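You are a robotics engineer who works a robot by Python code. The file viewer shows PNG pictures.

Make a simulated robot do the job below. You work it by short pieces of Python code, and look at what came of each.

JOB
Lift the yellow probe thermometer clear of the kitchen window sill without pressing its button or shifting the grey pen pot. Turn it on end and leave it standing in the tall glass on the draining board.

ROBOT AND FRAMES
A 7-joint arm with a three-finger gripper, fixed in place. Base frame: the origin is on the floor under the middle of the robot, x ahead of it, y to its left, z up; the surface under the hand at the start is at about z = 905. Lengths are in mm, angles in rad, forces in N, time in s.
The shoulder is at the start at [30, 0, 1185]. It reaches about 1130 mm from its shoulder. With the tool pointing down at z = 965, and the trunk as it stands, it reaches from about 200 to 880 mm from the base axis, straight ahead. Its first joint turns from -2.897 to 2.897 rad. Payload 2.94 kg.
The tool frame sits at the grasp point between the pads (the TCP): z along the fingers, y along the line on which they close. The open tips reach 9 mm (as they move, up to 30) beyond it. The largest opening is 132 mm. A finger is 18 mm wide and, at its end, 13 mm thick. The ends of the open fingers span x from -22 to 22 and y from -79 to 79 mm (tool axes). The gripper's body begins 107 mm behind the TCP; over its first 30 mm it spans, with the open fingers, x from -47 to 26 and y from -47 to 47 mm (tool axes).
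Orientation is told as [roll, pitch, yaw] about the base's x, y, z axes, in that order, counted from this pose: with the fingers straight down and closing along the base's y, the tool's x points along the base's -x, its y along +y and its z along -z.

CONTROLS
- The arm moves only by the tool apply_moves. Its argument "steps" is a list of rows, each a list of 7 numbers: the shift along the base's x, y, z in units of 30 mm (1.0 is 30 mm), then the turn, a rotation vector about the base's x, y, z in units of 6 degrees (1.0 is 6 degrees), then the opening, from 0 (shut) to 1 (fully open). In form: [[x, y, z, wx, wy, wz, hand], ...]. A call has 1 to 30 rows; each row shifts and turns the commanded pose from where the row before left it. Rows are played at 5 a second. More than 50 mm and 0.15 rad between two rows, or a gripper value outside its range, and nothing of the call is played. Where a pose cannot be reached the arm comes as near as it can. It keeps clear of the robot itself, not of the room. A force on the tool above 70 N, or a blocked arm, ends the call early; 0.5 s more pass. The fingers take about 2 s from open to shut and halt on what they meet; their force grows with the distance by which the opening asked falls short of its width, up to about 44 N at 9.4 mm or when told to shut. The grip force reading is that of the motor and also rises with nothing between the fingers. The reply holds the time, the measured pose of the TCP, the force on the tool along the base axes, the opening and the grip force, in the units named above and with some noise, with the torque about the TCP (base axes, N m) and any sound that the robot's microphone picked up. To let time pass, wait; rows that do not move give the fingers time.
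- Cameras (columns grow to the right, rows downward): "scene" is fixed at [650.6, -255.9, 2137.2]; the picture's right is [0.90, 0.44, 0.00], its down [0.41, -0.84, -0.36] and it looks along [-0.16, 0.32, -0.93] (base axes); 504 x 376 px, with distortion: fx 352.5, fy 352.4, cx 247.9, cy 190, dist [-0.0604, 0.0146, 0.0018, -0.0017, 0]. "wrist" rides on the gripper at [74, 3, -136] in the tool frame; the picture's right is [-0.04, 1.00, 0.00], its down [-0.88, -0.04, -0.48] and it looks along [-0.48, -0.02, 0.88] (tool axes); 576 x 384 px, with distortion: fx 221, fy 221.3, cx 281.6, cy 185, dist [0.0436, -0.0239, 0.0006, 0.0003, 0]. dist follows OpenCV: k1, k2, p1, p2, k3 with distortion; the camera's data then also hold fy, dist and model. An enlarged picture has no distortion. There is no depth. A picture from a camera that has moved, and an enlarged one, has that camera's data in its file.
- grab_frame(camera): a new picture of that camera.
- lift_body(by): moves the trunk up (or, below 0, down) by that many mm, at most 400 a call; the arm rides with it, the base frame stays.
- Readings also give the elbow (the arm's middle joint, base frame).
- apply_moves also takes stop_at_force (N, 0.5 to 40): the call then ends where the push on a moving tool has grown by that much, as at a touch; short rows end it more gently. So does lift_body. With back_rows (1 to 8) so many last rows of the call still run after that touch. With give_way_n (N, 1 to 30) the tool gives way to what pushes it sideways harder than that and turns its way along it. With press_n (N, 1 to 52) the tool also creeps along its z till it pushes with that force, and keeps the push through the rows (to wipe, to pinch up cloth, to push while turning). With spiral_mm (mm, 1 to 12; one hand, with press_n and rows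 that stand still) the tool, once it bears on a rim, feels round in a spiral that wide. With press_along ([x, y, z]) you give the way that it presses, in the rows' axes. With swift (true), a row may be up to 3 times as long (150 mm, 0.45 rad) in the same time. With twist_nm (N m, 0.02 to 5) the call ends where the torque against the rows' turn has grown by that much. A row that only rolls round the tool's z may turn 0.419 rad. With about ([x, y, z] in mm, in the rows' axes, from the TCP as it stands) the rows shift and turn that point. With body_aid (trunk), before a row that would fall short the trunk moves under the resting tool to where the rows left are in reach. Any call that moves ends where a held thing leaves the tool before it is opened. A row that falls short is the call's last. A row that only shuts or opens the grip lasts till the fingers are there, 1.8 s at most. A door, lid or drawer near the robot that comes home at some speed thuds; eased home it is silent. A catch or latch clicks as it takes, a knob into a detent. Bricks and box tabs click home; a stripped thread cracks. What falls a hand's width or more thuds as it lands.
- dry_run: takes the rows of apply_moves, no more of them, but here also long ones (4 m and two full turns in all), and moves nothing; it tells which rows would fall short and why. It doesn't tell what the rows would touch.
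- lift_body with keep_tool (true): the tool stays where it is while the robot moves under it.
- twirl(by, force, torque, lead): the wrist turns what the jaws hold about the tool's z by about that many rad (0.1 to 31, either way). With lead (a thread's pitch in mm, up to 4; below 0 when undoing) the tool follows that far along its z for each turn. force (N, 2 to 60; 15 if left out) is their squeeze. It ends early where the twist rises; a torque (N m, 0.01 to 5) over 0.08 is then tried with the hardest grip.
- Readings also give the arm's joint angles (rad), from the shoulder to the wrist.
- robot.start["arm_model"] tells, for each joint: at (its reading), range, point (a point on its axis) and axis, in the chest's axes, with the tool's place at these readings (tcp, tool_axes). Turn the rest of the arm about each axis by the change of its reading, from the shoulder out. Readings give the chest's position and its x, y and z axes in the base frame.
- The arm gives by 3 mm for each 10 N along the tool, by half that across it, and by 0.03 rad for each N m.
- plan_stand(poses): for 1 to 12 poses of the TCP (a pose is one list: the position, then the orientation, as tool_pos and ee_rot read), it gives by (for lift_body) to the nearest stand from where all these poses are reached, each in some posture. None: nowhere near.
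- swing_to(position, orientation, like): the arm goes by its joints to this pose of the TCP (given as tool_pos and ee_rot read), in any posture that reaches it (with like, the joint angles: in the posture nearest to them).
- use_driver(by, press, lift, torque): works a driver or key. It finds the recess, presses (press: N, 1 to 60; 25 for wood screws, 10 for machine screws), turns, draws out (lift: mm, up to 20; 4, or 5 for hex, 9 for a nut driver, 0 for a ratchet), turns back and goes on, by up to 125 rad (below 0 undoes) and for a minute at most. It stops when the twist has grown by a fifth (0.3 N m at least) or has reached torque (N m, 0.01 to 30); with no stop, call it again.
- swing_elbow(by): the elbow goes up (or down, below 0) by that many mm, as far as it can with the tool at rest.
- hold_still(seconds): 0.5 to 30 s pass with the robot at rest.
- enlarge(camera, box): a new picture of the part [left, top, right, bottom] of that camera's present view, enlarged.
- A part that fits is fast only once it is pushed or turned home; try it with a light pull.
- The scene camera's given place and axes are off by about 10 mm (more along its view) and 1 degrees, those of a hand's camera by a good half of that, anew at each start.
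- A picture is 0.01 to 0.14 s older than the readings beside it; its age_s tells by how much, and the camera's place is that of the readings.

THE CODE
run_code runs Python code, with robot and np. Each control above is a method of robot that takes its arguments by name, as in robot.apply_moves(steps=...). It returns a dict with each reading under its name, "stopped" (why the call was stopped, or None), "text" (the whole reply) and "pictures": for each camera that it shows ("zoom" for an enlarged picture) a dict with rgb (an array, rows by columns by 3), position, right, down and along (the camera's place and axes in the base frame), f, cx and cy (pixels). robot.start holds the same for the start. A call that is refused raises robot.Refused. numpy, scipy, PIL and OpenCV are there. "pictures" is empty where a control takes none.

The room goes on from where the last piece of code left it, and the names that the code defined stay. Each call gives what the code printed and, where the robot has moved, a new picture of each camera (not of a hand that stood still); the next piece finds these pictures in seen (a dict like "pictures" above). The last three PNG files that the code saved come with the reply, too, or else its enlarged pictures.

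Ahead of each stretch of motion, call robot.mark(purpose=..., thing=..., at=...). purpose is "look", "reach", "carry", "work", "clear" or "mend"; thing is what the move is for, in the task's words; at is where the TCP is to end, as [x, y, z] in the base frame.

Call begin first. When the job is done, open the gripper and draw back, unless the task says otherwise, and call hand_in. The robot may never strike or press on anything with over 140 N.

Request:
begin()

```text
The code runs in /workdir/runs/start0.
clock: 0.0
tool_pos: [450.0, 454.1, 1350.7]
ee_rot: [-0.002, 0.002, 0.001]
force: [0.8, -0.1, -0.6]
wrist_torque: [0.01, 0.01, 0.01]
width: 132.1
finger_force: 0.0
joint angles: [-0.824, 0.328, 0.068, 1.185, 0.0, 1.555, 0.824]
elbow: [163.6, 143.2, 1586.7]
trunk travel left (down, up): [-248.0, 292.0]
chest position: [5.0, 5.2, 1183.5]
chest axes: [[1.0, -0.0002, -0.0035], [0.0002, 1.0, -0.0041], [0.0035, 0.0041, 1.0]]
at 0 s; pictures: scene, wrist
```

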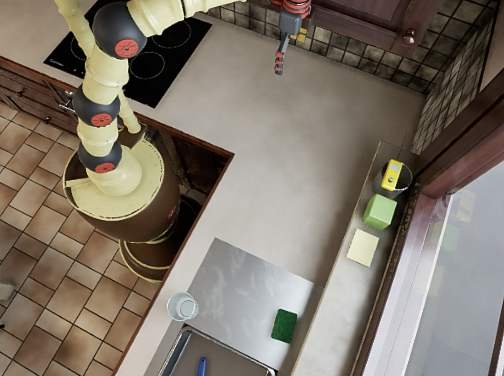

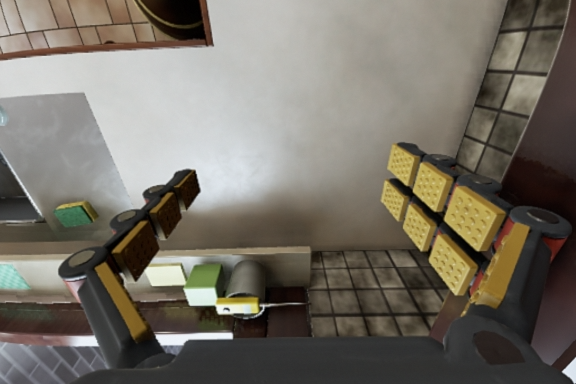

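```python
from PIL import Image
import cv2
print(robot.start.keys())
print(robot.start['text'])
print(robot.start['arm_model'])
for k,v in robot.start['pictures'].items():
    print(k,{a:b for a,b in v.items() if a!='rgb'})
z1=robot.enlarge(camera='scene',box=[350,130,440,230])
print(z1['text'],{a:b for a,b in z1['pictures']['zoom'].items() if a!='rgb'},z1['pictures']['zoom']['rgb'].shape)
z2=robot.enlarge(camera='wrist',box=[190,245,320,335])
print({a:b for a,b in z2['pictures']['zoom'].items() if a!='rgb'},z2['pictures']['zoom']['rgb'].shape)
z3=robot.enlarge(camera='scene',box=[145,270,225,340])
print({a:b for a,b in z3['pictures']['zoom'].items() if a!='rgb'},z3['pictures']['zoom']['rgb'].shape)
```

```text
dict_keys(['stopped', 'text', 'clock', 'tool_pos', 'ee_rot', 'force', 'wrist_torque', 'width', 'finger_force', 'joint angles', 'elbow', 'trunk travel left (down, up)', 'chest position', 'chest axes', 'pictures', 'arm_model'])
clock: 0.0
tool_pos: [450.0, 454.1, 1350.7]
ee_rot: [-0.002, 0.002, 0.001]
force: [0.8, -0.1, -0.6]
wrist_torque: [0.01, 0.01, 0.01]
width: 132.1
finger_force: 0.0
joint angles: [-0.824, 0.328, 0.068, 1.185, 0.0, 1.555, 0.824]
elbow: [163.6, 143.2, 1586.7]
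trunk travel left (down, up): [-248.0, 292.0]
chest position: [5.0, 5.2, 1183.5]
chest axes: [[1.0, -0.0002, -0.0035], [0.0002, 1.0, -0.0041], [0.0035, 0.0041, 1.0]]
{'at': [-0.8238, 0.32847, 0.06877, 1.18578, 0.00017, 1.55456, 0.82397], 'range': [[-2.86234, 2.86234], [-1.46608, 2.05949], [-0.45379, 1.65806], [0.03491, 2.56563], [-2.86234, 2.86234], [-2.00713, 2.00713], [-3.00197, 3.00197]], 'point': [[26.5, -4.2, -176.8], [25.9, -4.9, 1.2], [74.1, 47.2, 213.2], [158.3, 138.0, 404.0], [248.2, 235.1, 444.6], [438.9, 441.1, 442.7], [439.4, 441.6, 372.7]], 'axis': [[0.0035, 0.0041, -1.0], [-0.7338, 0.6794, 0.0002], [-0.7338, 0.6794, 0.0002], [-0.7338, 0.6794, 0.0002], [0.6794, 0.7337, -0.0069], [-0.7338, 0.6794, 0.0005], [0.006, 0.0072, -1.0]], 'slides': [False, False, False, False, False, False, False], 'tcp': [440.5, 443.0, 174.7], 'tool_axes': [[-1.0, 0.0002, -0.006], [0.0002, 1.0, 0.0072], [0.006, 0.0072, -1.0]]}
scene {'position': array([ 650.6, -255.9, 2137.2]), 'right': array([0.8976, 0.4408, 0.    ]), 'down': array([ 0.4118, -0.8385, -0.3568]), 'along': array([-0.1573,  0.3203, -0.9342]), 'f': 352.5, 'cx': 247.9, 'cy': 190.0, 'fy': 352.4, 'dist': array([-0.0604,  0.0146,  0.0018, -0.0017,  0.    ]), 'model': 'radial', 'age_s': 0.108}
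wrist {'position': array([ 376.7,  457.5, 1486.9]), 'right': array([ 4.32e-02,  9.99e-01, -5.00e-04]), 'down': array([ 0.8787, -0.0377,  0.4759]), 'along': array([ 0.4754, -0.0209, -0.8796]), 'f': 221.0, 'cx': 281.6, 'cy': 185.0, 'fy': 221.3, 'dist': array([ 0.0436, -0.0239,  0.0006,  0.0003,  0.    ]), 'model': 'radial', 'age_s': 0.106}
3.69 times; it has an f, cx and cy of its own {'position': array([ 650.6, -255.9, 2137.2]), 'right': array([0.8976, 0.4408, 0.    ]), 'down': array([ 0.4118, -0.8385, -0.3568]), 'along': array([-0.1573,  0.3203, -0.9342]), 'f': 1299.1, 'cx': -299.5, 'cy': 226.8, 'age_s': 0.108} (376, 504, 3)
{'position': array([ 376.7,  457.5, 1486.9]), 'right': array([ 4.32e-02,  9.99e-01, -5.00e-04]), 'down': array([ 0.8787, -0.0377,  0.4759]), 'along': array([ 0.4754, -0.0209, -0.8796]), 'f': 964.0, 'cx': 402.5, 'cy': -259.0, 'age_s': 0.106} (384, 576, 3)
{'position': array([ 650.6, -255.9, 2137.2]), 'right': array([0.8976, 0.4408, 0.    ]), 'down': array([ 0.4118, -0.8385, -0.3568]), 'along': array([-0.1573,  0.3203, -0.9342]), 'f': 1851.6, 'cx': 585.3, 'cy': -421.0, 'age_s': 0.108} (376, 504, 3)
at 0 s; pictures: 002_zoom.png, 003_zoom.png, 004_zoom.png
```

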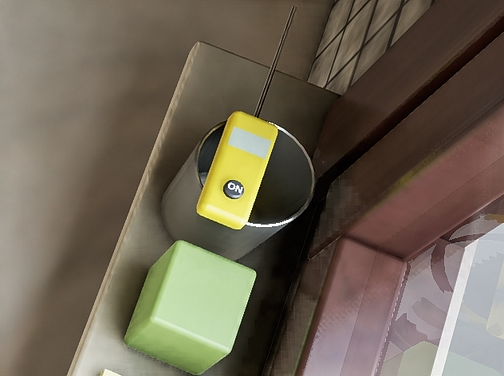

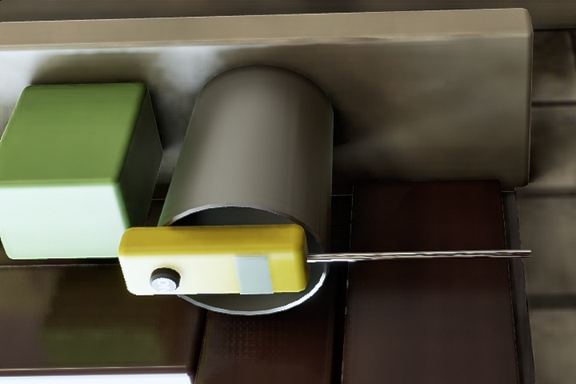

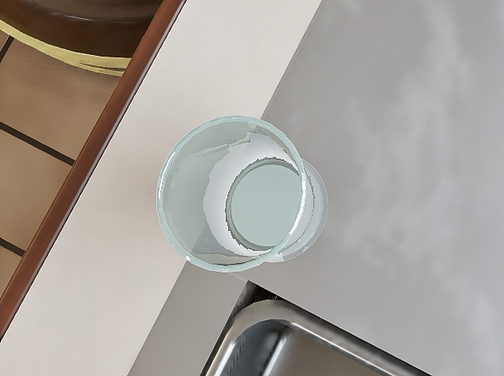

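```python
def ray(p,u,v):
    if 'dist' in p and p['dist'] is not None:
        K=np.array([[p['f'],0,p['cx']],[0,p.get('fy',p['f']),p['cy']],[0,0,1]])
        xy=cv2.undistortPoints(np.array([[[u,v]]],float),K,np.array(p['dist'],float))[0,0]
    else:
        xy=[(u-p['cx'])/p['f'],(v-p['cy'])/p['f']]
    d=xy[0]*p['right']+xy[1]*p['down']+p['along']
    return np.array(p['position'],float),d/np.linalg.norm(d)
def tri(*rs):
    A=np.zeros((3,3));b=np.zeros(3)
    for o,d in rs:
        M=np.eye(3)-np.outer(d,d);A+=M;b+=M@o
    X=np.linalg.solve(A,b)
    return X.round(1),[round(float(np.linalg.norm(np.cross(X-o,d))),1) for o,d in rs]
def onz(p,u,v,z):
    o,d=ray(p,u,v);return (o+d*(z-o[2])/d[2]).round(1)
def proj(p,X):
    d=np.array(X,float)-p['position'];x=d@p['right']/(d@p['along']);y=d@p['down']/(d@p['along'])
    if 'dist' in p and p['dist'] is not None:
        k1,k2,p1,p2,k3=p['dist'];r2=x*x+y*y;s=1+k1*r2+k2*r2*r2+k3*r2**3
        x,y=x*s+2*p1*x*y+p2*(r2+2*x*x),y*s+p1*(r2+2*y*y)+2*p2*x*y
    return np.array([p['cx']+p['f']*x,p['cy']+p.get('fy',p['f'])*y])
A=z1['pictures']['zoom'];B=z2['pictures']['zoom'];C=z3['pictures']['zoom']
print('button',tri(ray(A,235,188),ray(B,165,282)))
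print('tip',tri(ray(A,294,7),ray(B,531,253)))
print('probe root',tri(ray(A,257,116),ray(B,307,258)))
print('display',tri(ray(A,249,142),ray(B,255,275)))
print('sill corner',tri(ray(A,198,41),ray(B,530,30)))
print('green top corner',tri(ray(A,178,241),ray(B,117,182)))
S0=robot.start['pictures']['scene'];W0=robot.start['pictures']['wrist']
Image.fromarray(S0['rgb']).resize((1512,1128),Image.LANCZOS).save('s.png')
Image.fromarray(W0['rgb']).resize((1728,1152),Image.LANCZOS).save('w.png')
```

```text
button (array([ 865. ,  304.1, 1168.3]), [7.7, 7.7])
tip (array([ 860. ,  498. , 1159.3]), [9.6, 9.6])
probe root (array([ 862.6,  379.9, 1159. ]), [7.0, 7.0])
display (array([ 863.5,  351.4, 1165.8]), [8.7, 8.7])
sill corner (array([ 814. ,  509.5, 1043.6]), [10.4, 10.4])
green top corner (array([ 849.4,  266.8, 1116.9]), [9.0, 9.0])
at 0 s; pictures: s.png, w.png
```

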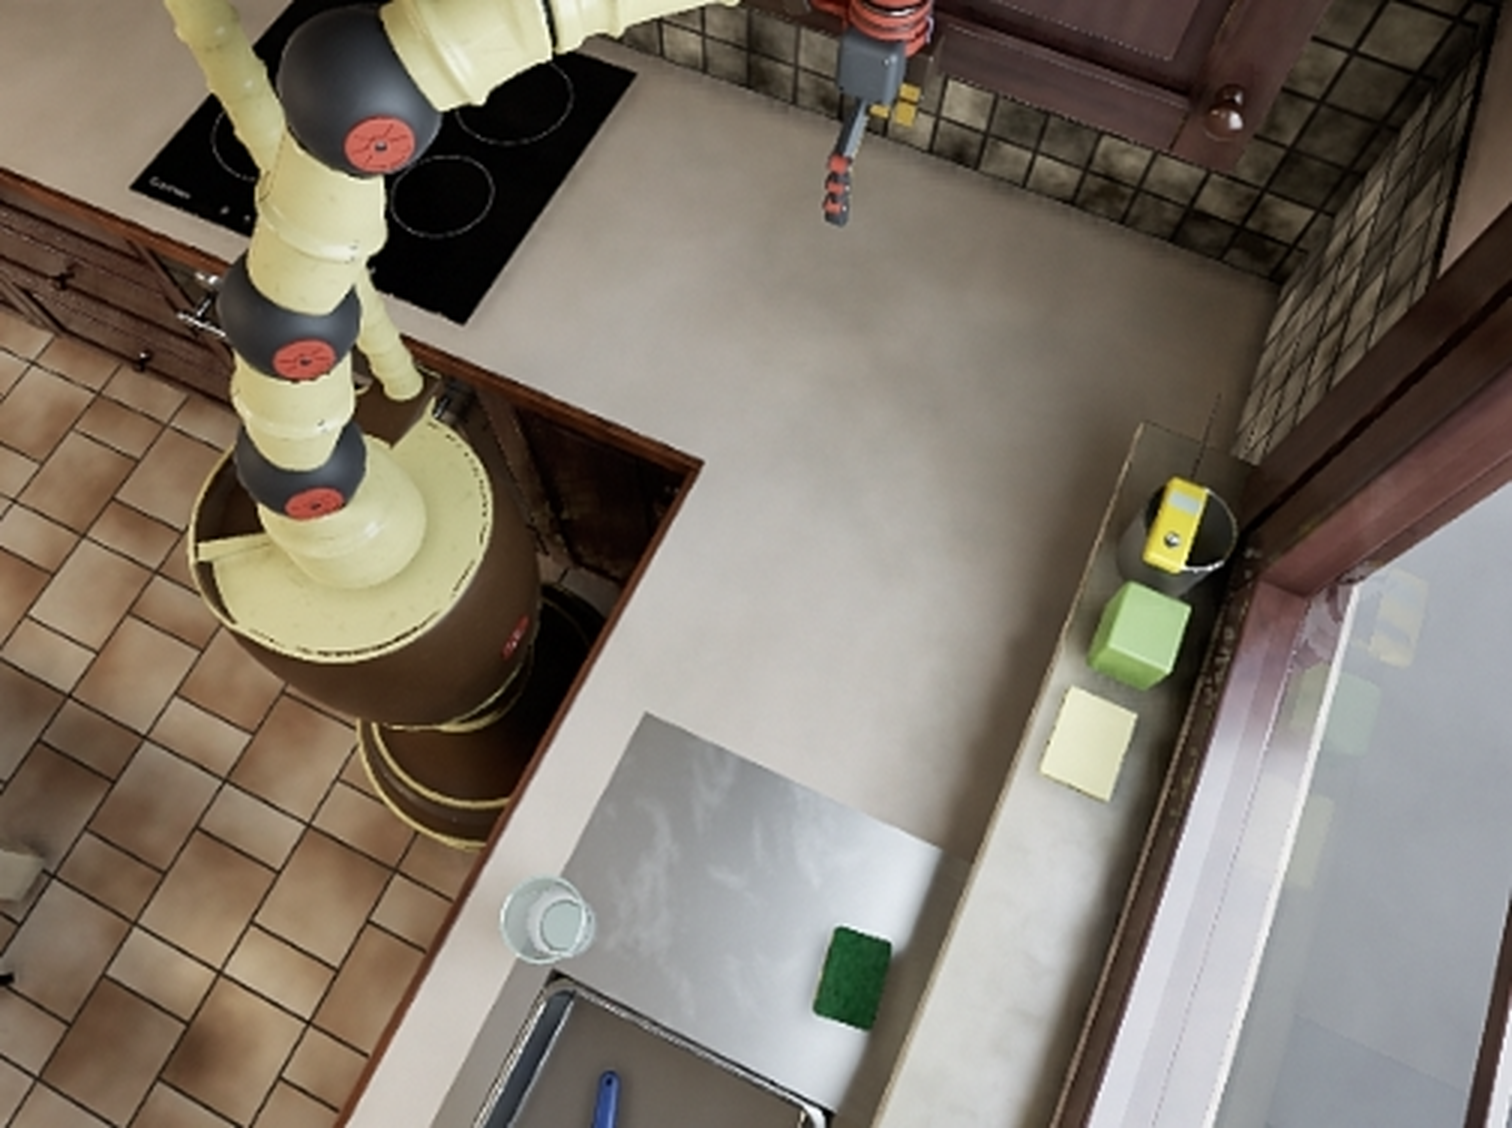

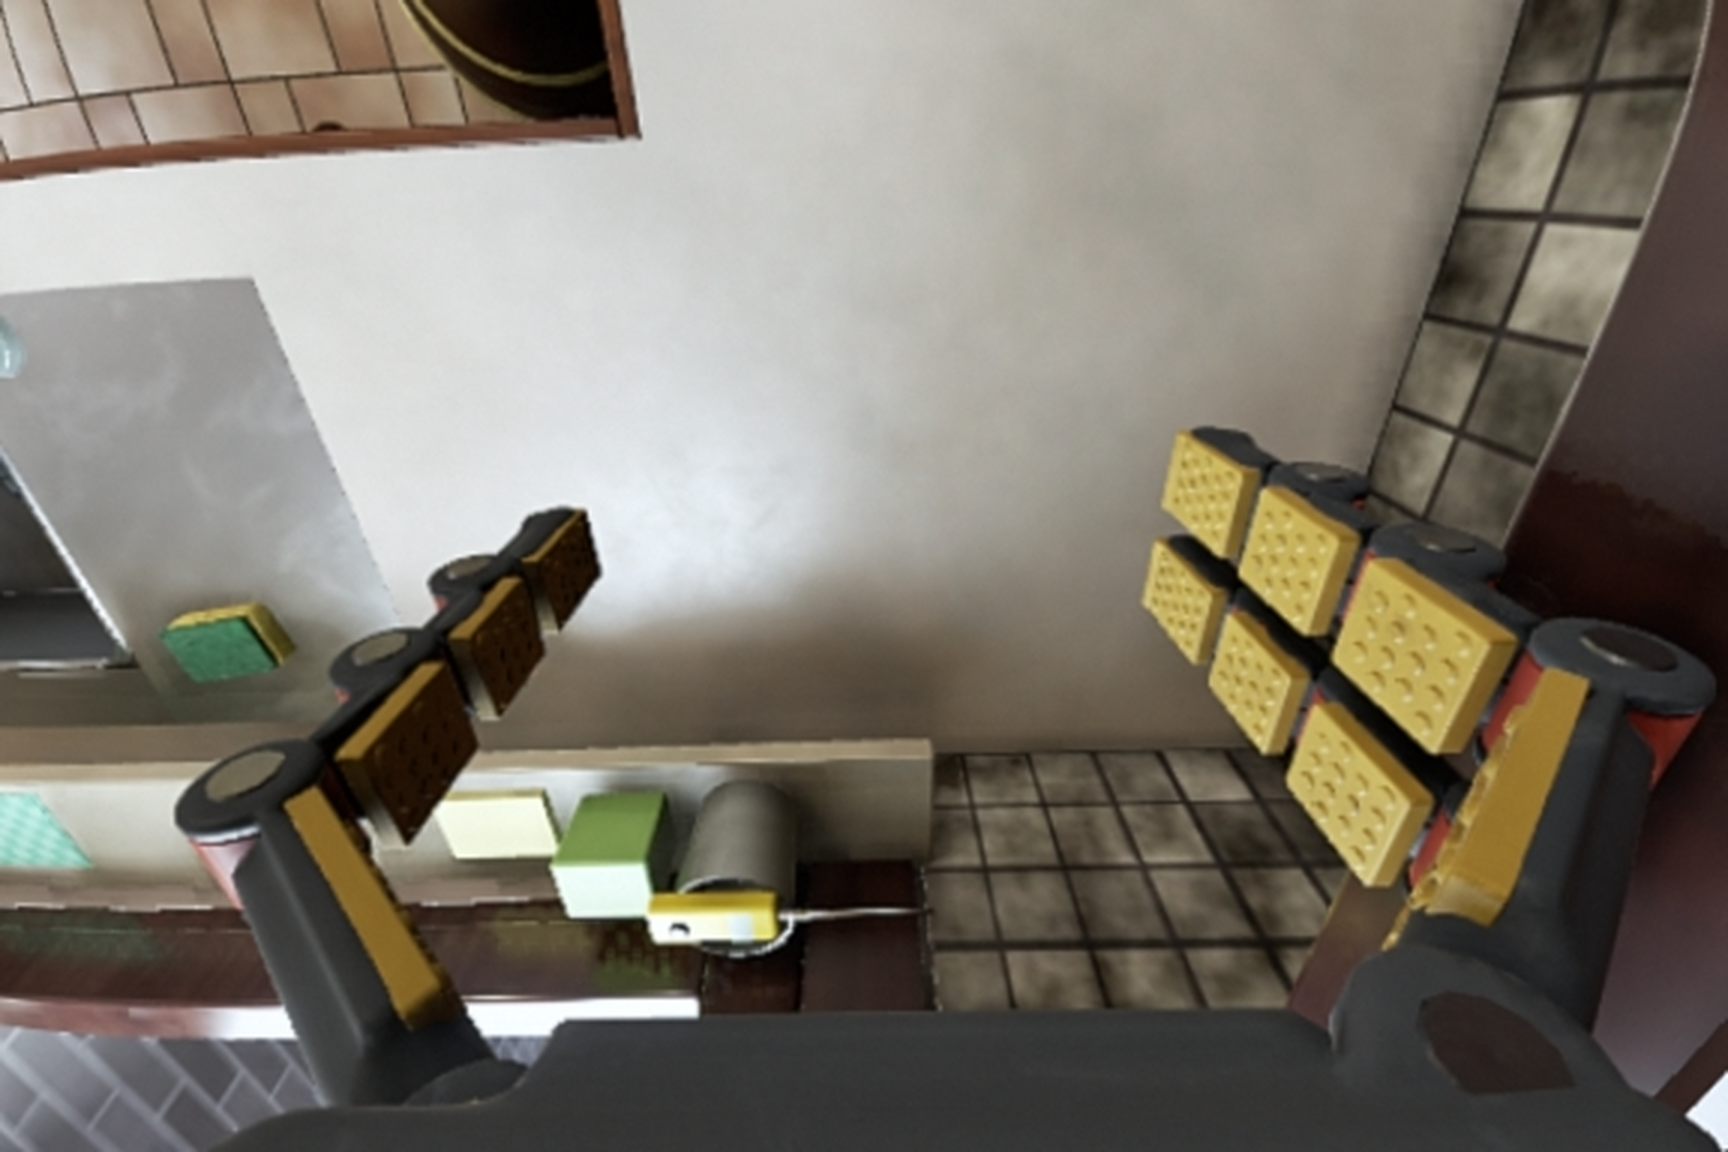

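```python
def zoom(cam,box):
    return robot.enlarge(camera=cam,box=box)['pictures']['zoom']
def zc(cam,u,v,w=84):
    h=w*(376/504 if cam=='scene' else 384/576)
    W,H=(504,376) if cam=='scene' else (576,384)
    l=min(max(u-w/2,0),W-w);t=min(max(v-h/2,0),H-h)
    return zoom(cam,[int(l),int(t),int(l+w),int(t+h)])
def sheet(ps,name,cols=2,s=1):
    h=max(p['rgb'].shape[0] for p in ps);w=600
    rows=(len(ps)+cols-1)//cols
    im=np.zeros((rows*400,cols*w,3),np.uint8)
    for i,p in enumerate(ps):
        a=p['rgb'];im[(i//cols)*400:(i//cols)*400+a.shape[0],(i%cols)*w:(i%cols)*w+a.shape[1]]=a
    I=Image.fromarray(im)
    if s!=1:I=I.resize((int(I.width*s),int(I.height*s)),Image.LANCZOS)
    I.save(name)
sa=[zc('scene',234,154),zc('scene',215,238),zc('scene',368,232,110),zc('scene',392,165,90),zc('scene',287,45,100),zc('scene',290,320)]
wa=[zc('wrist',212,45,96),zc('wrist',55,105,110),zc('wrist',185,283,96),zc('wrist',268,285,110),zc('wrist',420,240,96),zc('wrist',75,214,96)]
sheet(sa,'sa.png');sheet(wa,'wa.png')
big=zoom('scene',[330,80,504,260]);Image.fromarray(big['rgb']).resize((1260,940),Image.LANCZOS).save('big.png')
```

```text
at 0 s; pictures: sa.png, wa.png, big.png
```

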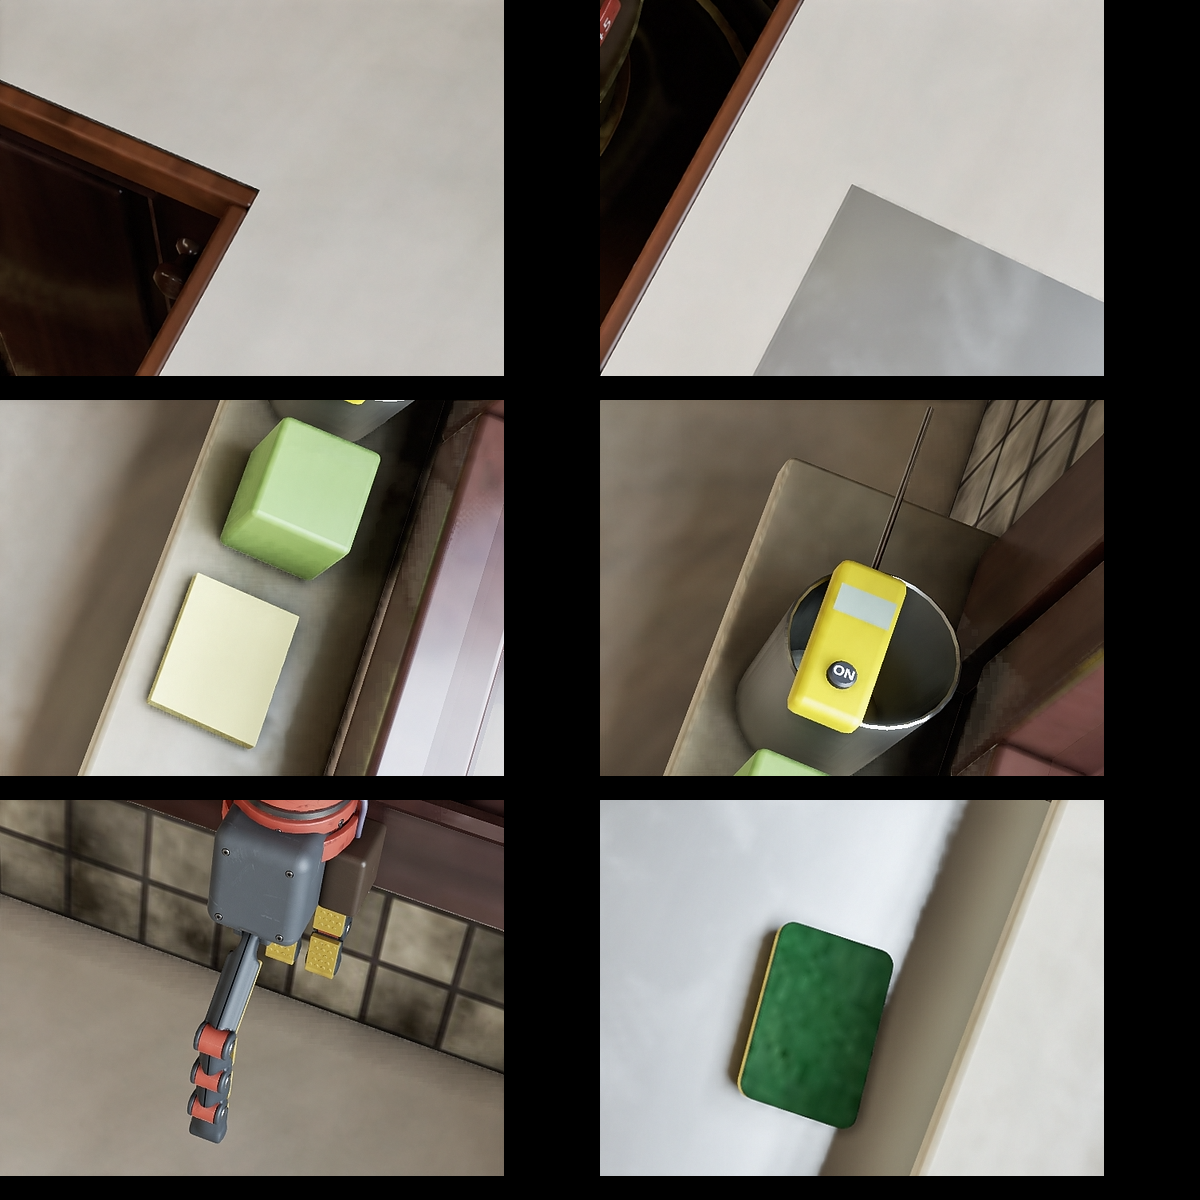

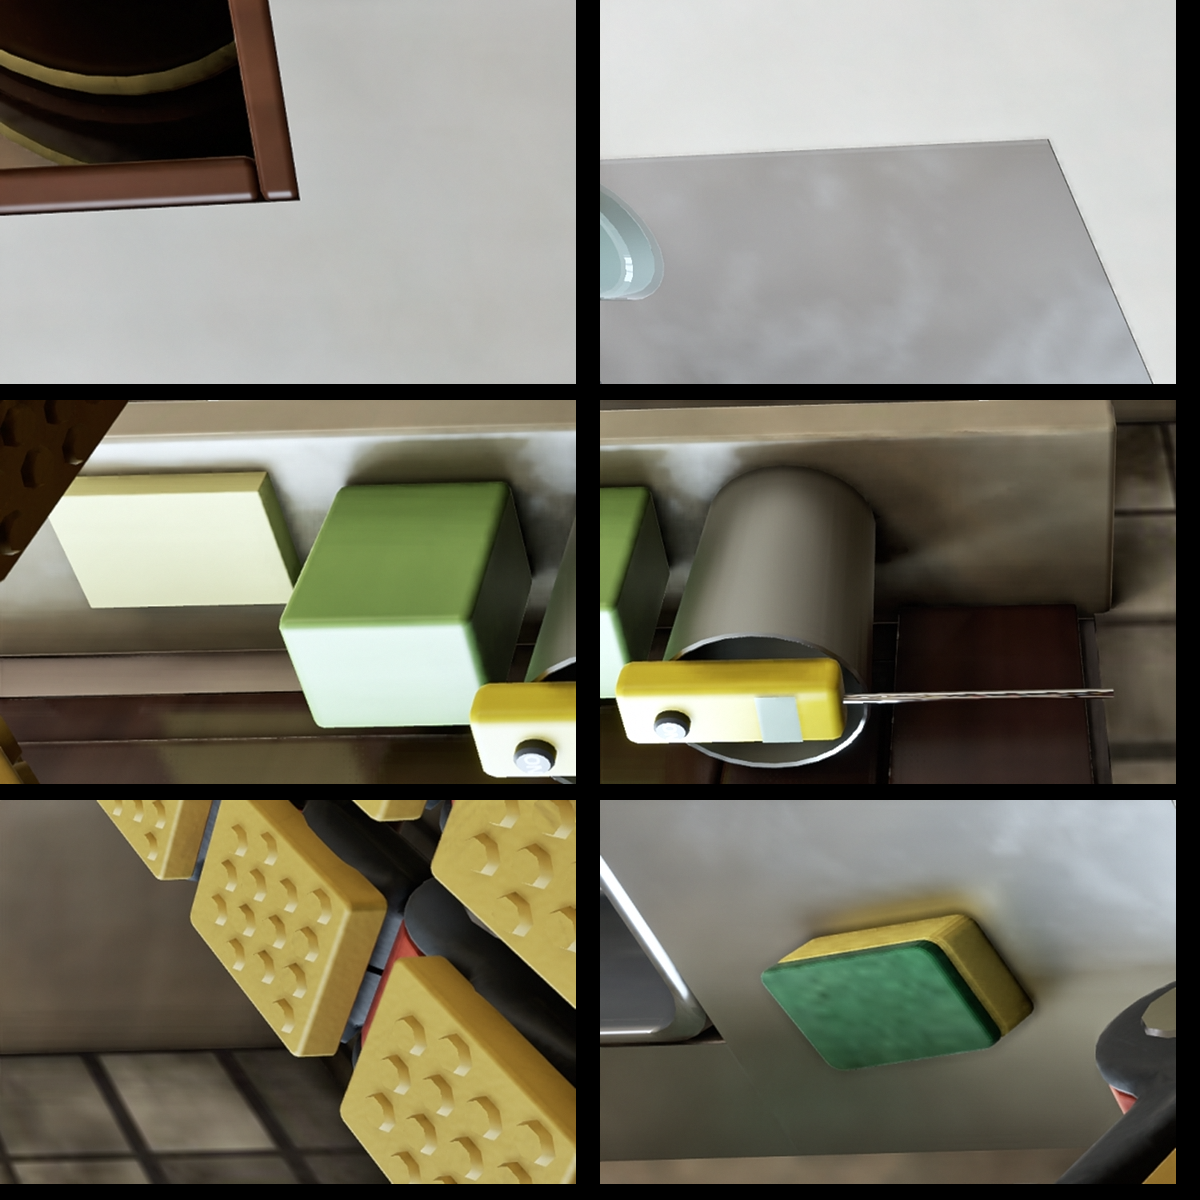

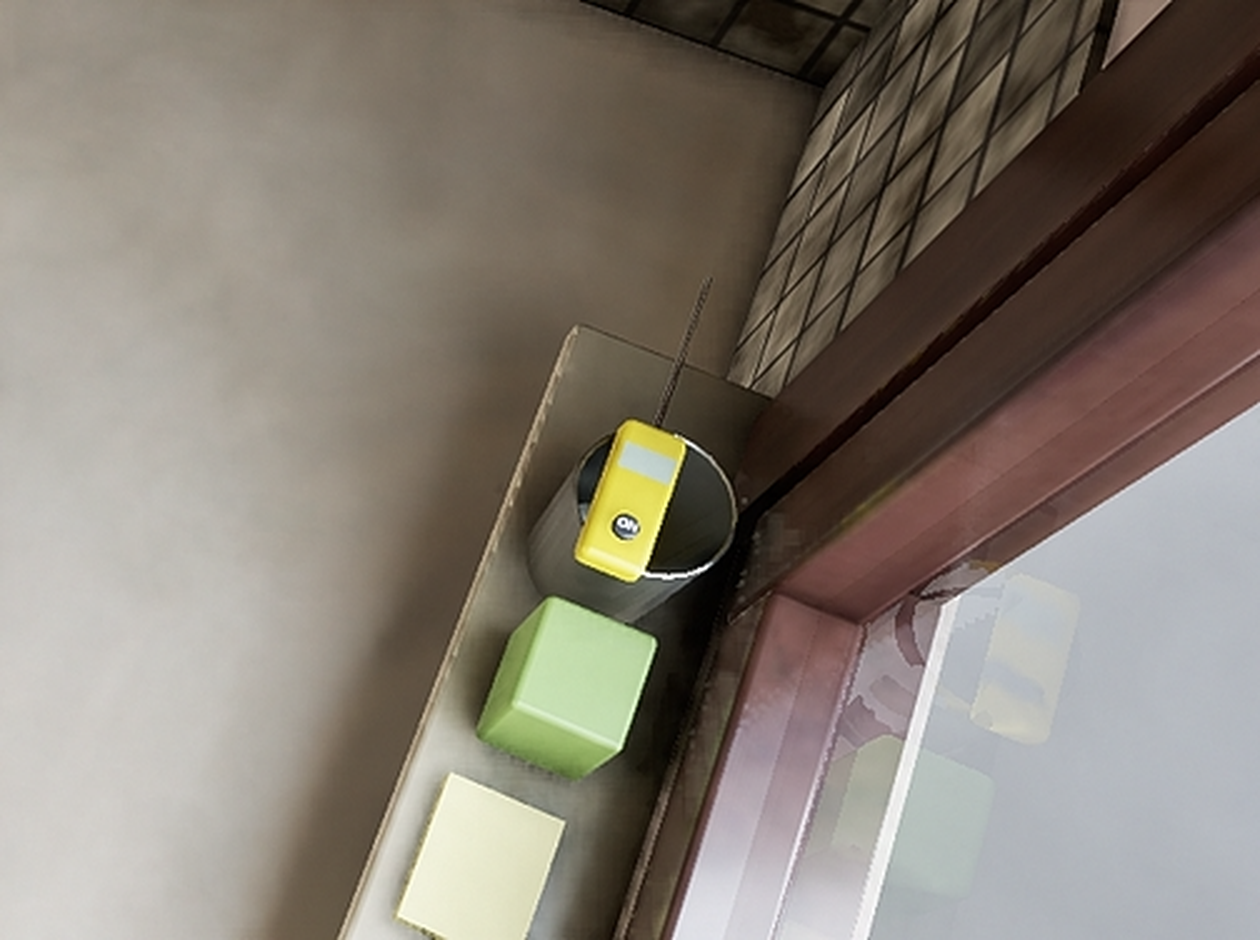

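```python
from scipy.spatial.transform import Rotation as Rot
from scipy.optimize import least_squares
def corr(p,c):
    M=np.stack([p['right'],p['down'],p['along']],1)
    U,_,Vt=np.linalg.svd(M);M=U@Vt
    q=dict(p);q['position']=np.array(p['position'])+M@c[:3]
    M2=M@Rot.from_rotvec(c[3:]).as_matrix()
    q['right'],q['down'],q['along']=M2.T
    return q
obs={
'cc':[('s',sa[0],259,190),('w',wa[0],299,200)],
'db':[('s',sa[1],252,184),('w',wa[1],448,139.5)],
'n1':[('s',sa[2],197,173),('w',wa[2],257,88)],
'n2':[('s',sa[2],254,344),('w',wa[2],91,207)],
'n3':[('s',sa[2],299,217),('w',wa[2],299,202)],
'btn':[('s',sa[3],243.5,272),('w',wa[3],70,330)],
'tip':[('s',sa[3],331,7),('w',wa[3],513,292.5)],
'd1':[('s',sa[3],241,182),('w',wa[3],197,296)],
'd2':[('s',sa[3],232,209),('w',wa[3],157,297)],
'd3':[('s',sa[3],288,229),('w',wa[3],164,342)],
'd4':[('s',sa[3],297,202),('w',wa[3],202,341)],
'sill':[('s',sa[3],188,59),('w',wa[3],514,29)],
'sp':[('s',sa[5],217,225),('w',wa[5],282,205)],
}
del obs['n3']
known={'cc':(2,905,2),'db':(2,906,2)}
def ba(obs,extra=None):
    names=list(obs)
    X0=[tri(*[ray(p,u,v) for _,p,u,v in obs[n]])[0] for n in names]
    def res(x):
        cs,cw=x[:6],x[6:12];r=[cs[:3]/np.array([7,7,12]),cs[3:]/0.012,cw[:3]/4,cw[3:]/0.007]
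        P={}
        for i,n in enumerate(names):
            X=x[12+3*i:15+3*i];P[n]=X
            for c,p,u,v in obs[n]:
                r.append((proj(corr(p,cs if c=='s' else cw),X)-[u,v])/max(1.2,p['f']*0.0012))
            if n in known:
                k,val,s=known[n];r.append([(X[k]-val)/s])
        if extra:r.append(extra(cs,cw,P))
        return np.concatenate(r)
    s=least_squares(res,np.concatenate([np.zeros(12)]+X0),x_scale=np.r_[np.tile([1,1,1,.001,.001,.001],2),np.ones(3*len(names))])
    cov=np.linalg.inv(s.jac.T@s.jac);sd=np.sqrt(np.diag(cov))
    print('cost',s.cost,s.x[:12].round(4))
    for i,n in enumerate(names):print(n,s.x[12+3*i:15+3*i].round(1),sd[12+3*i:15+3*i].round(1))
    return s.x[:6],s.x[6:12],{n:s.x[12+3*i:15+3*i] for i,n in enumerate(names)}
print('thumb tip pred',proj(sa[4],[450,454.1-76,1350.7-8]))
def extra(cs,cw,P):
    r=list((proj(corr(sa[4],cs),[450,454.1-77,1350.7-8])-[206,340])/np.array([3,8]))
    r+=[(P['n1'][2]-P['n2'][2])/0.5]
    return np.array(r)
cs,cw,P=ba(obs,extra)
```

```text
thumb tip pred [231.19942753 325.81304814]
cost 6.230132453321197 [ 2.1150e-01  7.2680e-01  6.7630e-01  1.2400e-02  1.0500e-02  1.0100e-02
 -2.1451e+00  5.6040e-01  1.5543e+00  1.7000e-03 -2.1000e-03 -5.8000e-03]
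cc [337.7 304.2 905.2] [3.8 4.2 1.8]
db [419.6 -25.4 905.5] [4.7 5.5 1.8]
n1 [ 841.2  162.5 1061.4] [4.1 5.  3.4]
n2 [ 916.3   63.8 1061.6] [4.7 5.7 3.4]
btn [ 867.8  307.8 1173.4] [3.8 4.6 3.6]
tip [ 867.5  503.3 1160.3] [4.  4.3 4.2]
d1 [ 851.9  364.7 1169.2] [3.7 4.4 3.7]
d2 [ 852.6  346.9 1168.7] [3.7 4.4 3.6]
d3 [ 883.8  346.7 1169.6] [3.9 4.5 3.7]
d4 [ 883.1  364.  1170. ] [3.9 4.5 3.8]
sill [ 819.9  514.5 1049.4] [3.9 4.3 4.6]
sp [ 760.3 -195.9  931.6] [5.5 6.6 3.5]
at 0 s; pictures: none, as the robot has not moved
```

```python
g=zc('scene',182,306,60)
Image.fromarray(g['rgb']).resize((1512,1128),Image.LANCZOS).save('g.png')
Image.fromarray(sa[3]['rgb']).resize((1512,1128),Image.LANCZOS).save('t.png')
Image.fromarray(wa[3]['rgb']).resize((1728,1152),Image.LANCZOS).save('t2.png')
s3=corr(sa[3],cs);w3=corr(wa[3],cw)
print('frame foot',onz(w3,300,205,1049),onz(w3,475,204,1049),onz(w3,510,210,1049),onz(s3,398,137,1049))
w2=corr(wa[2],cw)
print(onz(w2,100,255,1049))
```

```text
frame foot [ 952.   397.3 1049. ] [ 954.4  496.1 1049. ] [ 960.1  516.  1049. ] [ 958.5  516.  1049. ]
[ 968.7   45.  1049. ]
at 0 s; pictures: g.png, t.png, t2.png
```

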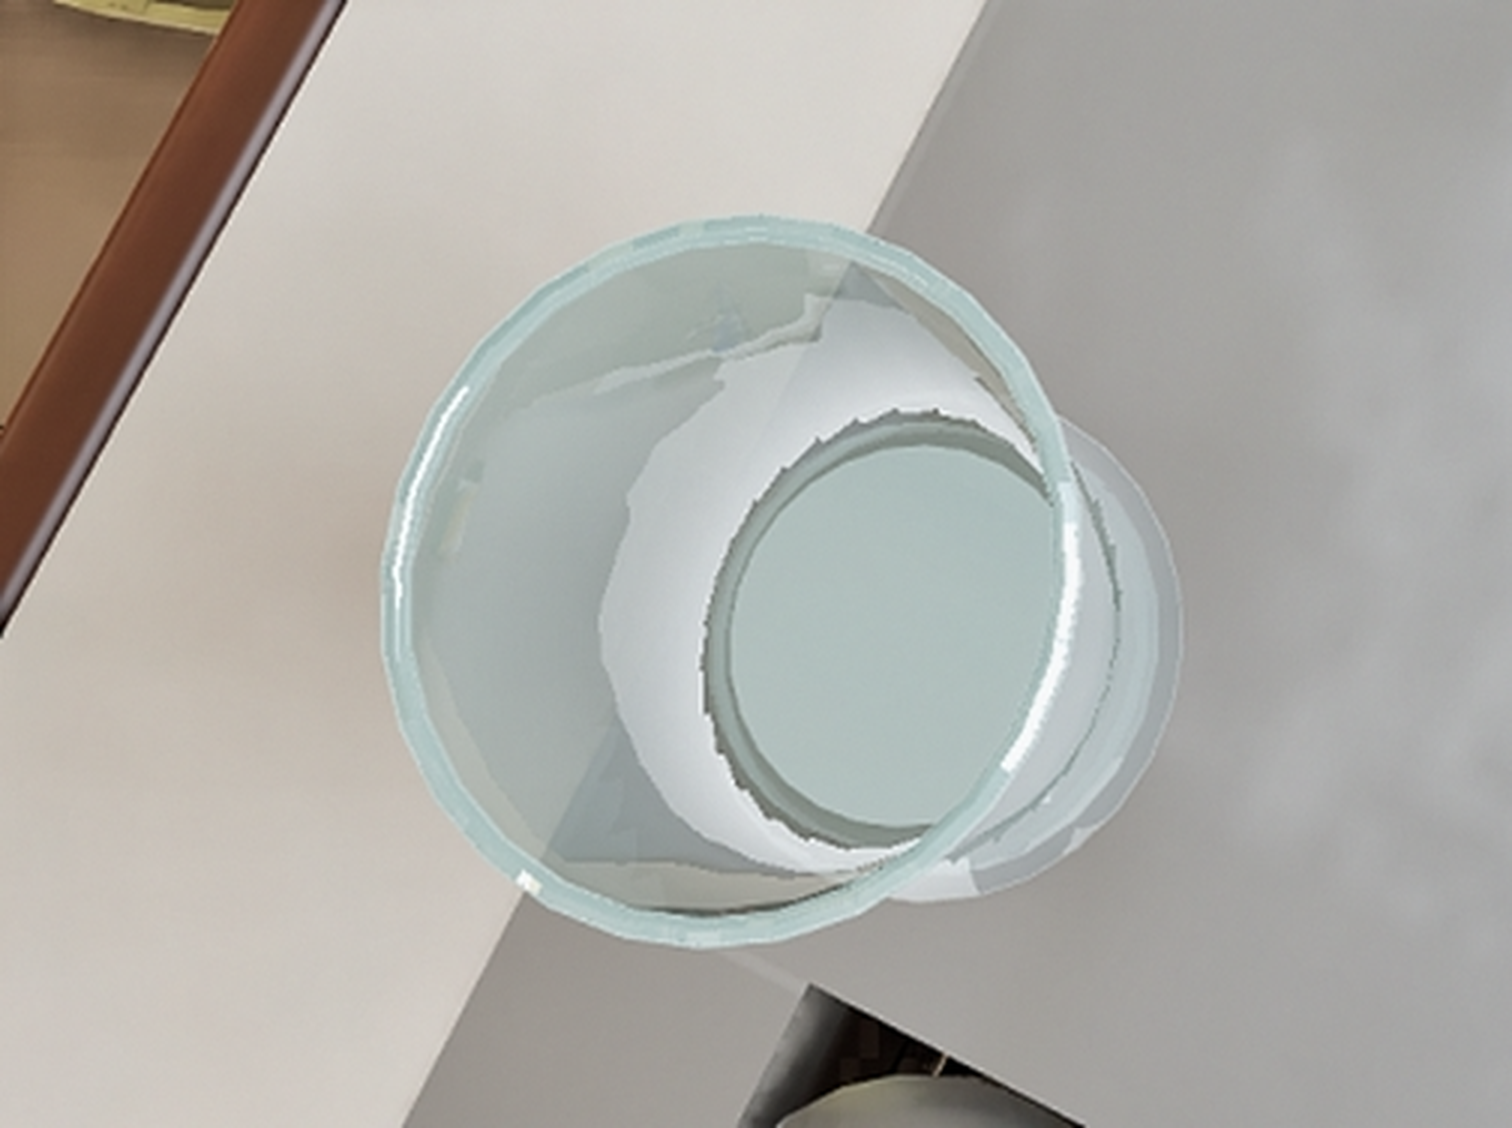

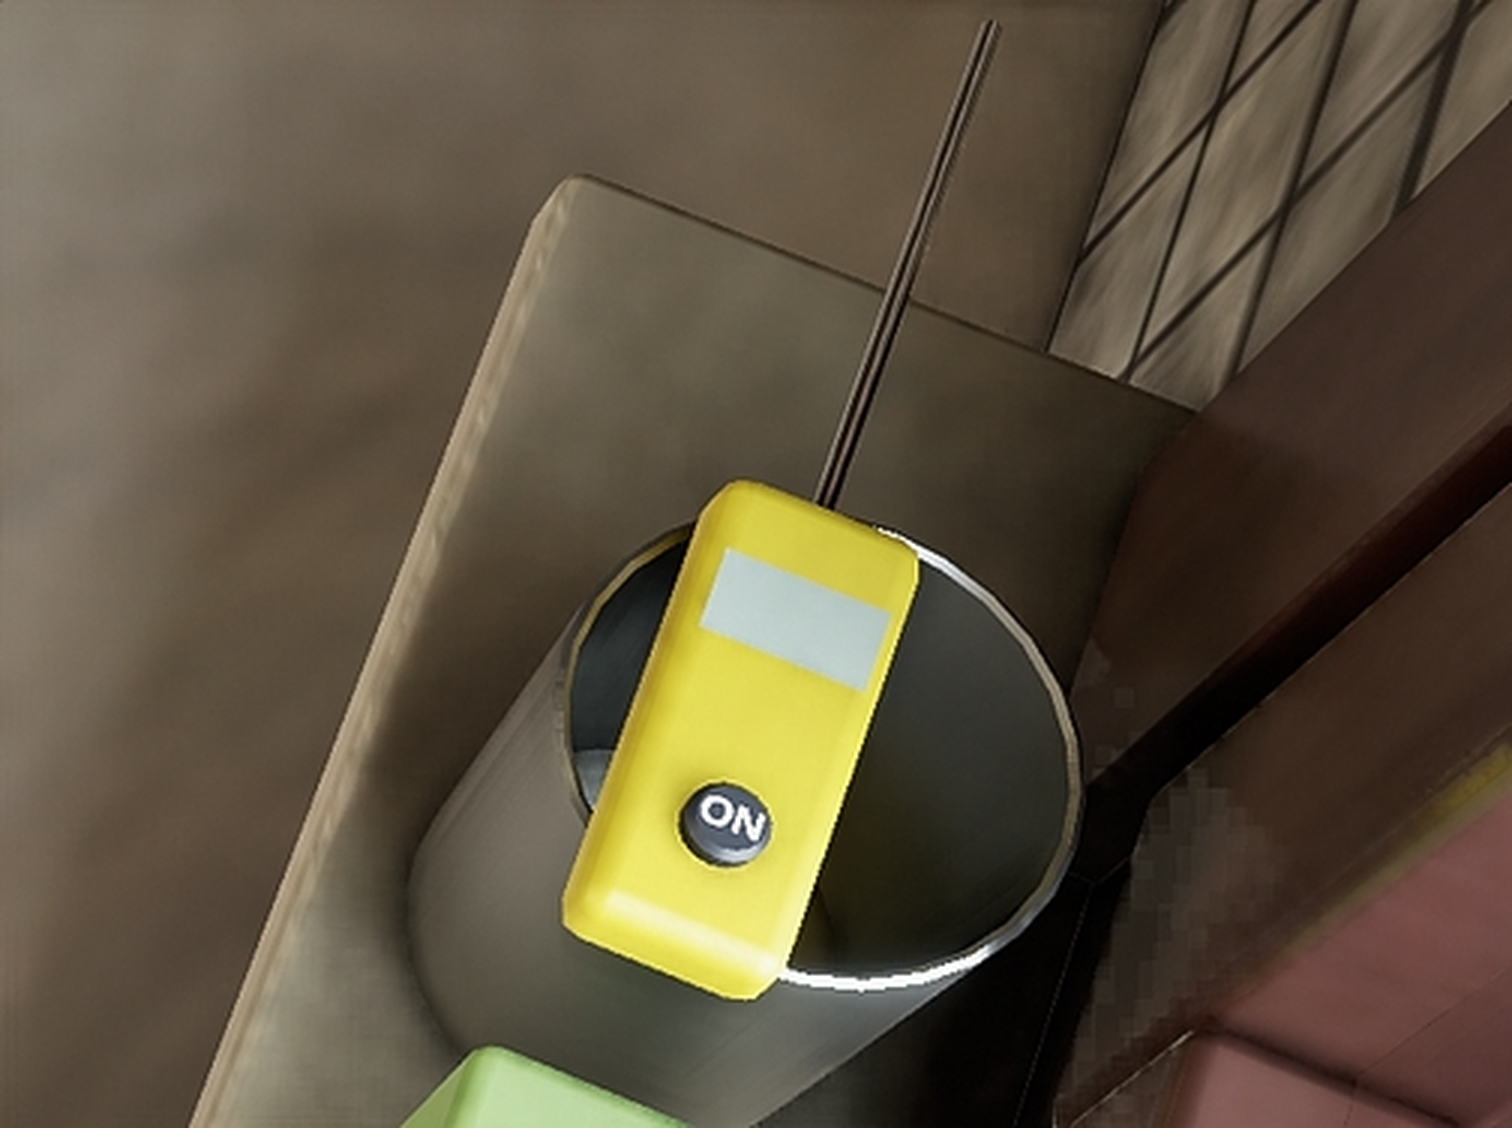

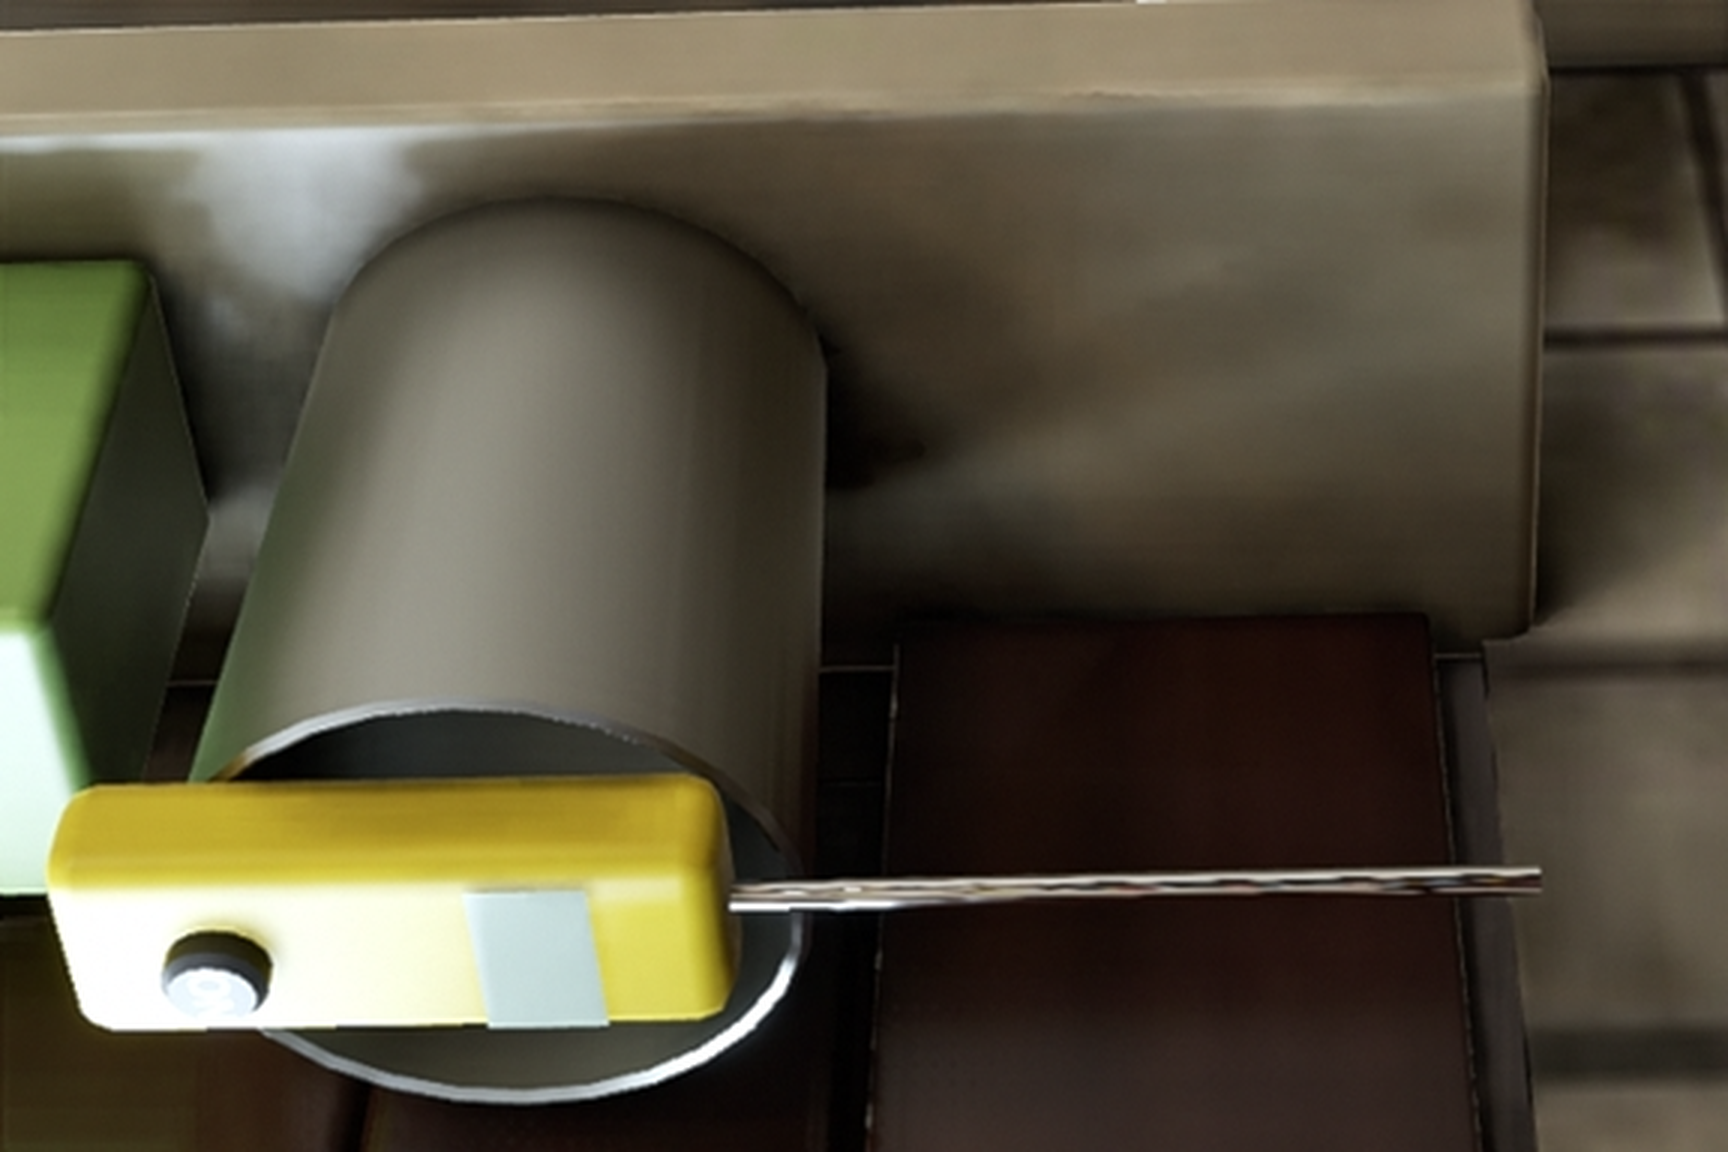

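```python
def circ(pts):
    pts=np.array(pts)[:,:2];A_=np.c_[2*pts,np.ones(len(pts))];s=np.linalg.lstsq(A_,(pts**2).sum(1),rcond=None)[0]
    r=np.sqrt(s[2]+s[0]**2+s[1]**2);return np.r_[s[:2],r,np.std(np.linalg.norm(pts-s[:2],axis=1))].round(1)
def d3(l):return [((u+.5)/3-.5,(v+.5)/3-.5) for u,v in l]
rs=d3([(690,524),(600,590),(563,700),(585,820),(790,980),(900,989),(1020,925),(1085,790),(1040,650),(940,555)])
rw=d3([(230,765),(350,712),(480,702),(650,735),(790,850),(802,950),(700,1065),(520,1104),(350,1075)])
for z in (1144,1147,1150,1153):
    print(z,circ([onz(s3,*p,z) for p in rs]),circ([onz(w3,*p,z) for p in rw]))
print('top outline s',[onz(s3,*p,1167) for p in d3([(830,510),(915,590),(800,920),(680,935)])])
print('bottom outline s',[onz(s3,*p,1152) for p in d3([(690,530),(570,890),(650,968)])])
print('w',[onz(w3,*p,1167) for p in d3([(60,940),(300,1028),(680,1020)])],[onz(w3,*p,1152) for p in d3([(100,785),(690,773),(730,850)])])
gg=corr(g,cs)
rim=d3([(760,214),(600,255),(440,395),(381,600),(430,800),(560,912),(700,948),(880,900),(1020,770),(1082,560),(1030,365),(900,245)])
base=d3([(1060,418),(1140,490),(1183,620),(1160,750),(1090,835),(1000,890),(920,901)])
inner=d3([(920,445),(800,490),(730,630),(770,770),(900,828),(1030,480)])
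print('base',circ([onz(gg,*p,906) for p in base]))
for z in (910,915,920):print('inner',z,circ([onz(gg,*p,z) for p in inner]))
for z in (1020,1030,1040,1050,1060,1070):print(z,circ([onz(gg,*p,z) for p in rim]))
w1=corr(wa[1],cw);print([onz(w1,*p,906) for p in [(20,197),(50,230),(63,265),(55,290),(35,299)]])
```

```text
1144 [8.858e+02 3.474e+02 4.980e+01 5.000e-01] [8.946e+02 3.405e+02 5.060e+01 3.000e-01]
1147 [8.851e+02 3.456e+02 4.970e+01 5.000e-01] [8.900e+02 3.415e+02 5.020e+01 3.000e-01]
1150 [8.844e+02 3.438e+02 4.950e+01 5.000e-01] [8.855e+02 3.425e+02 4.970e+01 3.000e-01]
1153 [8.837e+02 3.419e+02 4.940e+01 5.000e-01] [8.810e+02 3.435e+02 4.930e+01 3.000e-01]
top outline s [array([ 867.9,  381.6, 1167. ]), array([ 887.2,  372.3, 1167. ]), array([ 887. ,  297.5, 1167. ]), array([ 867.8,  285. , 1167. ])]
bottom outline s [array([ 848.1,  375.7, 1152. ]), array([ 849.8,  293.3, 1152. ]), array([ 868.1,  284.5, 1152. ])]
w [array([ 864.8,  284.3, 1167. ]), array([ 887.2,  316.7, 1167. ]), array([ 887.,  374., 1167.])] [array([ 850.7,  288.8, 1152. ]), array([ 850.8,  377.3, 1152. ]), array([ 869. ,  381.7, 1152. ])]
base [ 4.556e+02 -2.805e+02  3.250e+01  2.000e-01]
inner 910 [ 4.519e+02 -2.811e+02  2.460e+01  2.000e-01]
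inner 915 [ 4.527e+02 -2.810e+02  2.450e+01  2.000e-01]
inner 920 [ 4.535e+02 -2.809e+02  2.440e+01  1.000e-01]
1020 [ 4.464e+02 -2.823e+02  4.290e+01  2.000e-01]
1030 [ 4.483e+02 -2.821e+02  4.250e+01  3.000e-01]
1040 [ 4.501e+02 -2.819e+02  4.210e+01  2.000e-01]
1050 [ 4.519e+02 -2.816e+02  4.180e+01  2.000e-01]
1060 [ 4.537e+02 -2.814e+02  4.140e+01  2.000e-01]
1070 [ 4.556e+02 -2.812e+02  4.100e+01  2.000e-01]
[array([ 437.6, -252.5,  906. ]), array([ 453.8, -247.4,  906. ]), array([ 471. , -251.6,  906. ]), array([ 483.3, -263.8,  906. ]), array([ 487.5, -277.2,  906. ])]
at 0 s; pictures: none, as the robot has not moved
```

```python
R0=np.diag([-1.,1,-1])
def Rtool(rpy): return Rot.from_euler('xyz',rpy).as_matrix()@R0
def rpy(R): return Rot.from_matrix(R@R0.T).as_euler('xyz')
def Rg(a,b=0,yaw=0): return Rot.from_euler('z',yaw,degrees=True).as_matrix()@Rot.from_euler('y',-b,degrees=True).as_matrix()@Rot.from_euler('x',a,degrees=True).as_matrix()@Rtool([0,0,np.pi/2])
tipP=np.array([868.3,311,1158.5])
for a,b in [(0,0),(25,0),(30,0),(35,0),(40,0),(45,0),(30,2),(35,2),(40,2)]:
    R=Rg(a,b);p=tipP-30*R[:,2]
    r=robot.plan_stand(poses=[list(p)+list(rpy(R)),list(p-60*R[:,2])+list(rpy(R)),list(p+[0,0,40])+list(rpy(R))])
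    print(a,b,p.round(1),rpy(R).round(3),r['text'])
s0=corr(S0,cs);w0=corr(W0,cw)
print(proj(s0,[950,120,1390]),proj(s0,[950,120,1250]),proj(s0,[868,120,1390]))
print('back wall',onz(s0,425,94,905),onz(w0,470,110,905))
```

```text
0 0 [ 868.3  311.  1188.5] [0.    0.    1.571] by: None
25 0 [ 868.3  298.3 1185.7] [ 0.    -0.436  1.571] by: None
30 0 [ 868.3  296.  1184.5] [ 0.    -0.524  1.571] by: None
35 0 [ 868.3  293.8 1183.1] [ 0.    -0.611  1.571] by: None
40 0 [ 868.3  291.7 1181.5] [ 0.    -0.698  1.571] by: None
45 0 [ 868.3  289.8 1179.7] [ 0.    -0.785  1.571] by: None
30 2 [ 867.4  296.  1184.5] [-0.04  -0.523  1.591] by: None
35 2 [ 867.4  293.8 1183.1] [-0.043 -0.61   1.595] by: None
40 2 [ 867.5  291.7 1181.5] [-0.046 -0.698  1.6  ] by: None
[438.3765332 225.5671043] [411.34592298 240.36018872] [403.79625942 210.61992531]
back wall [949.6 924.6 905. ] [496.9 913.7 905. ]
at 0 s; pictures: scene, wrist
```

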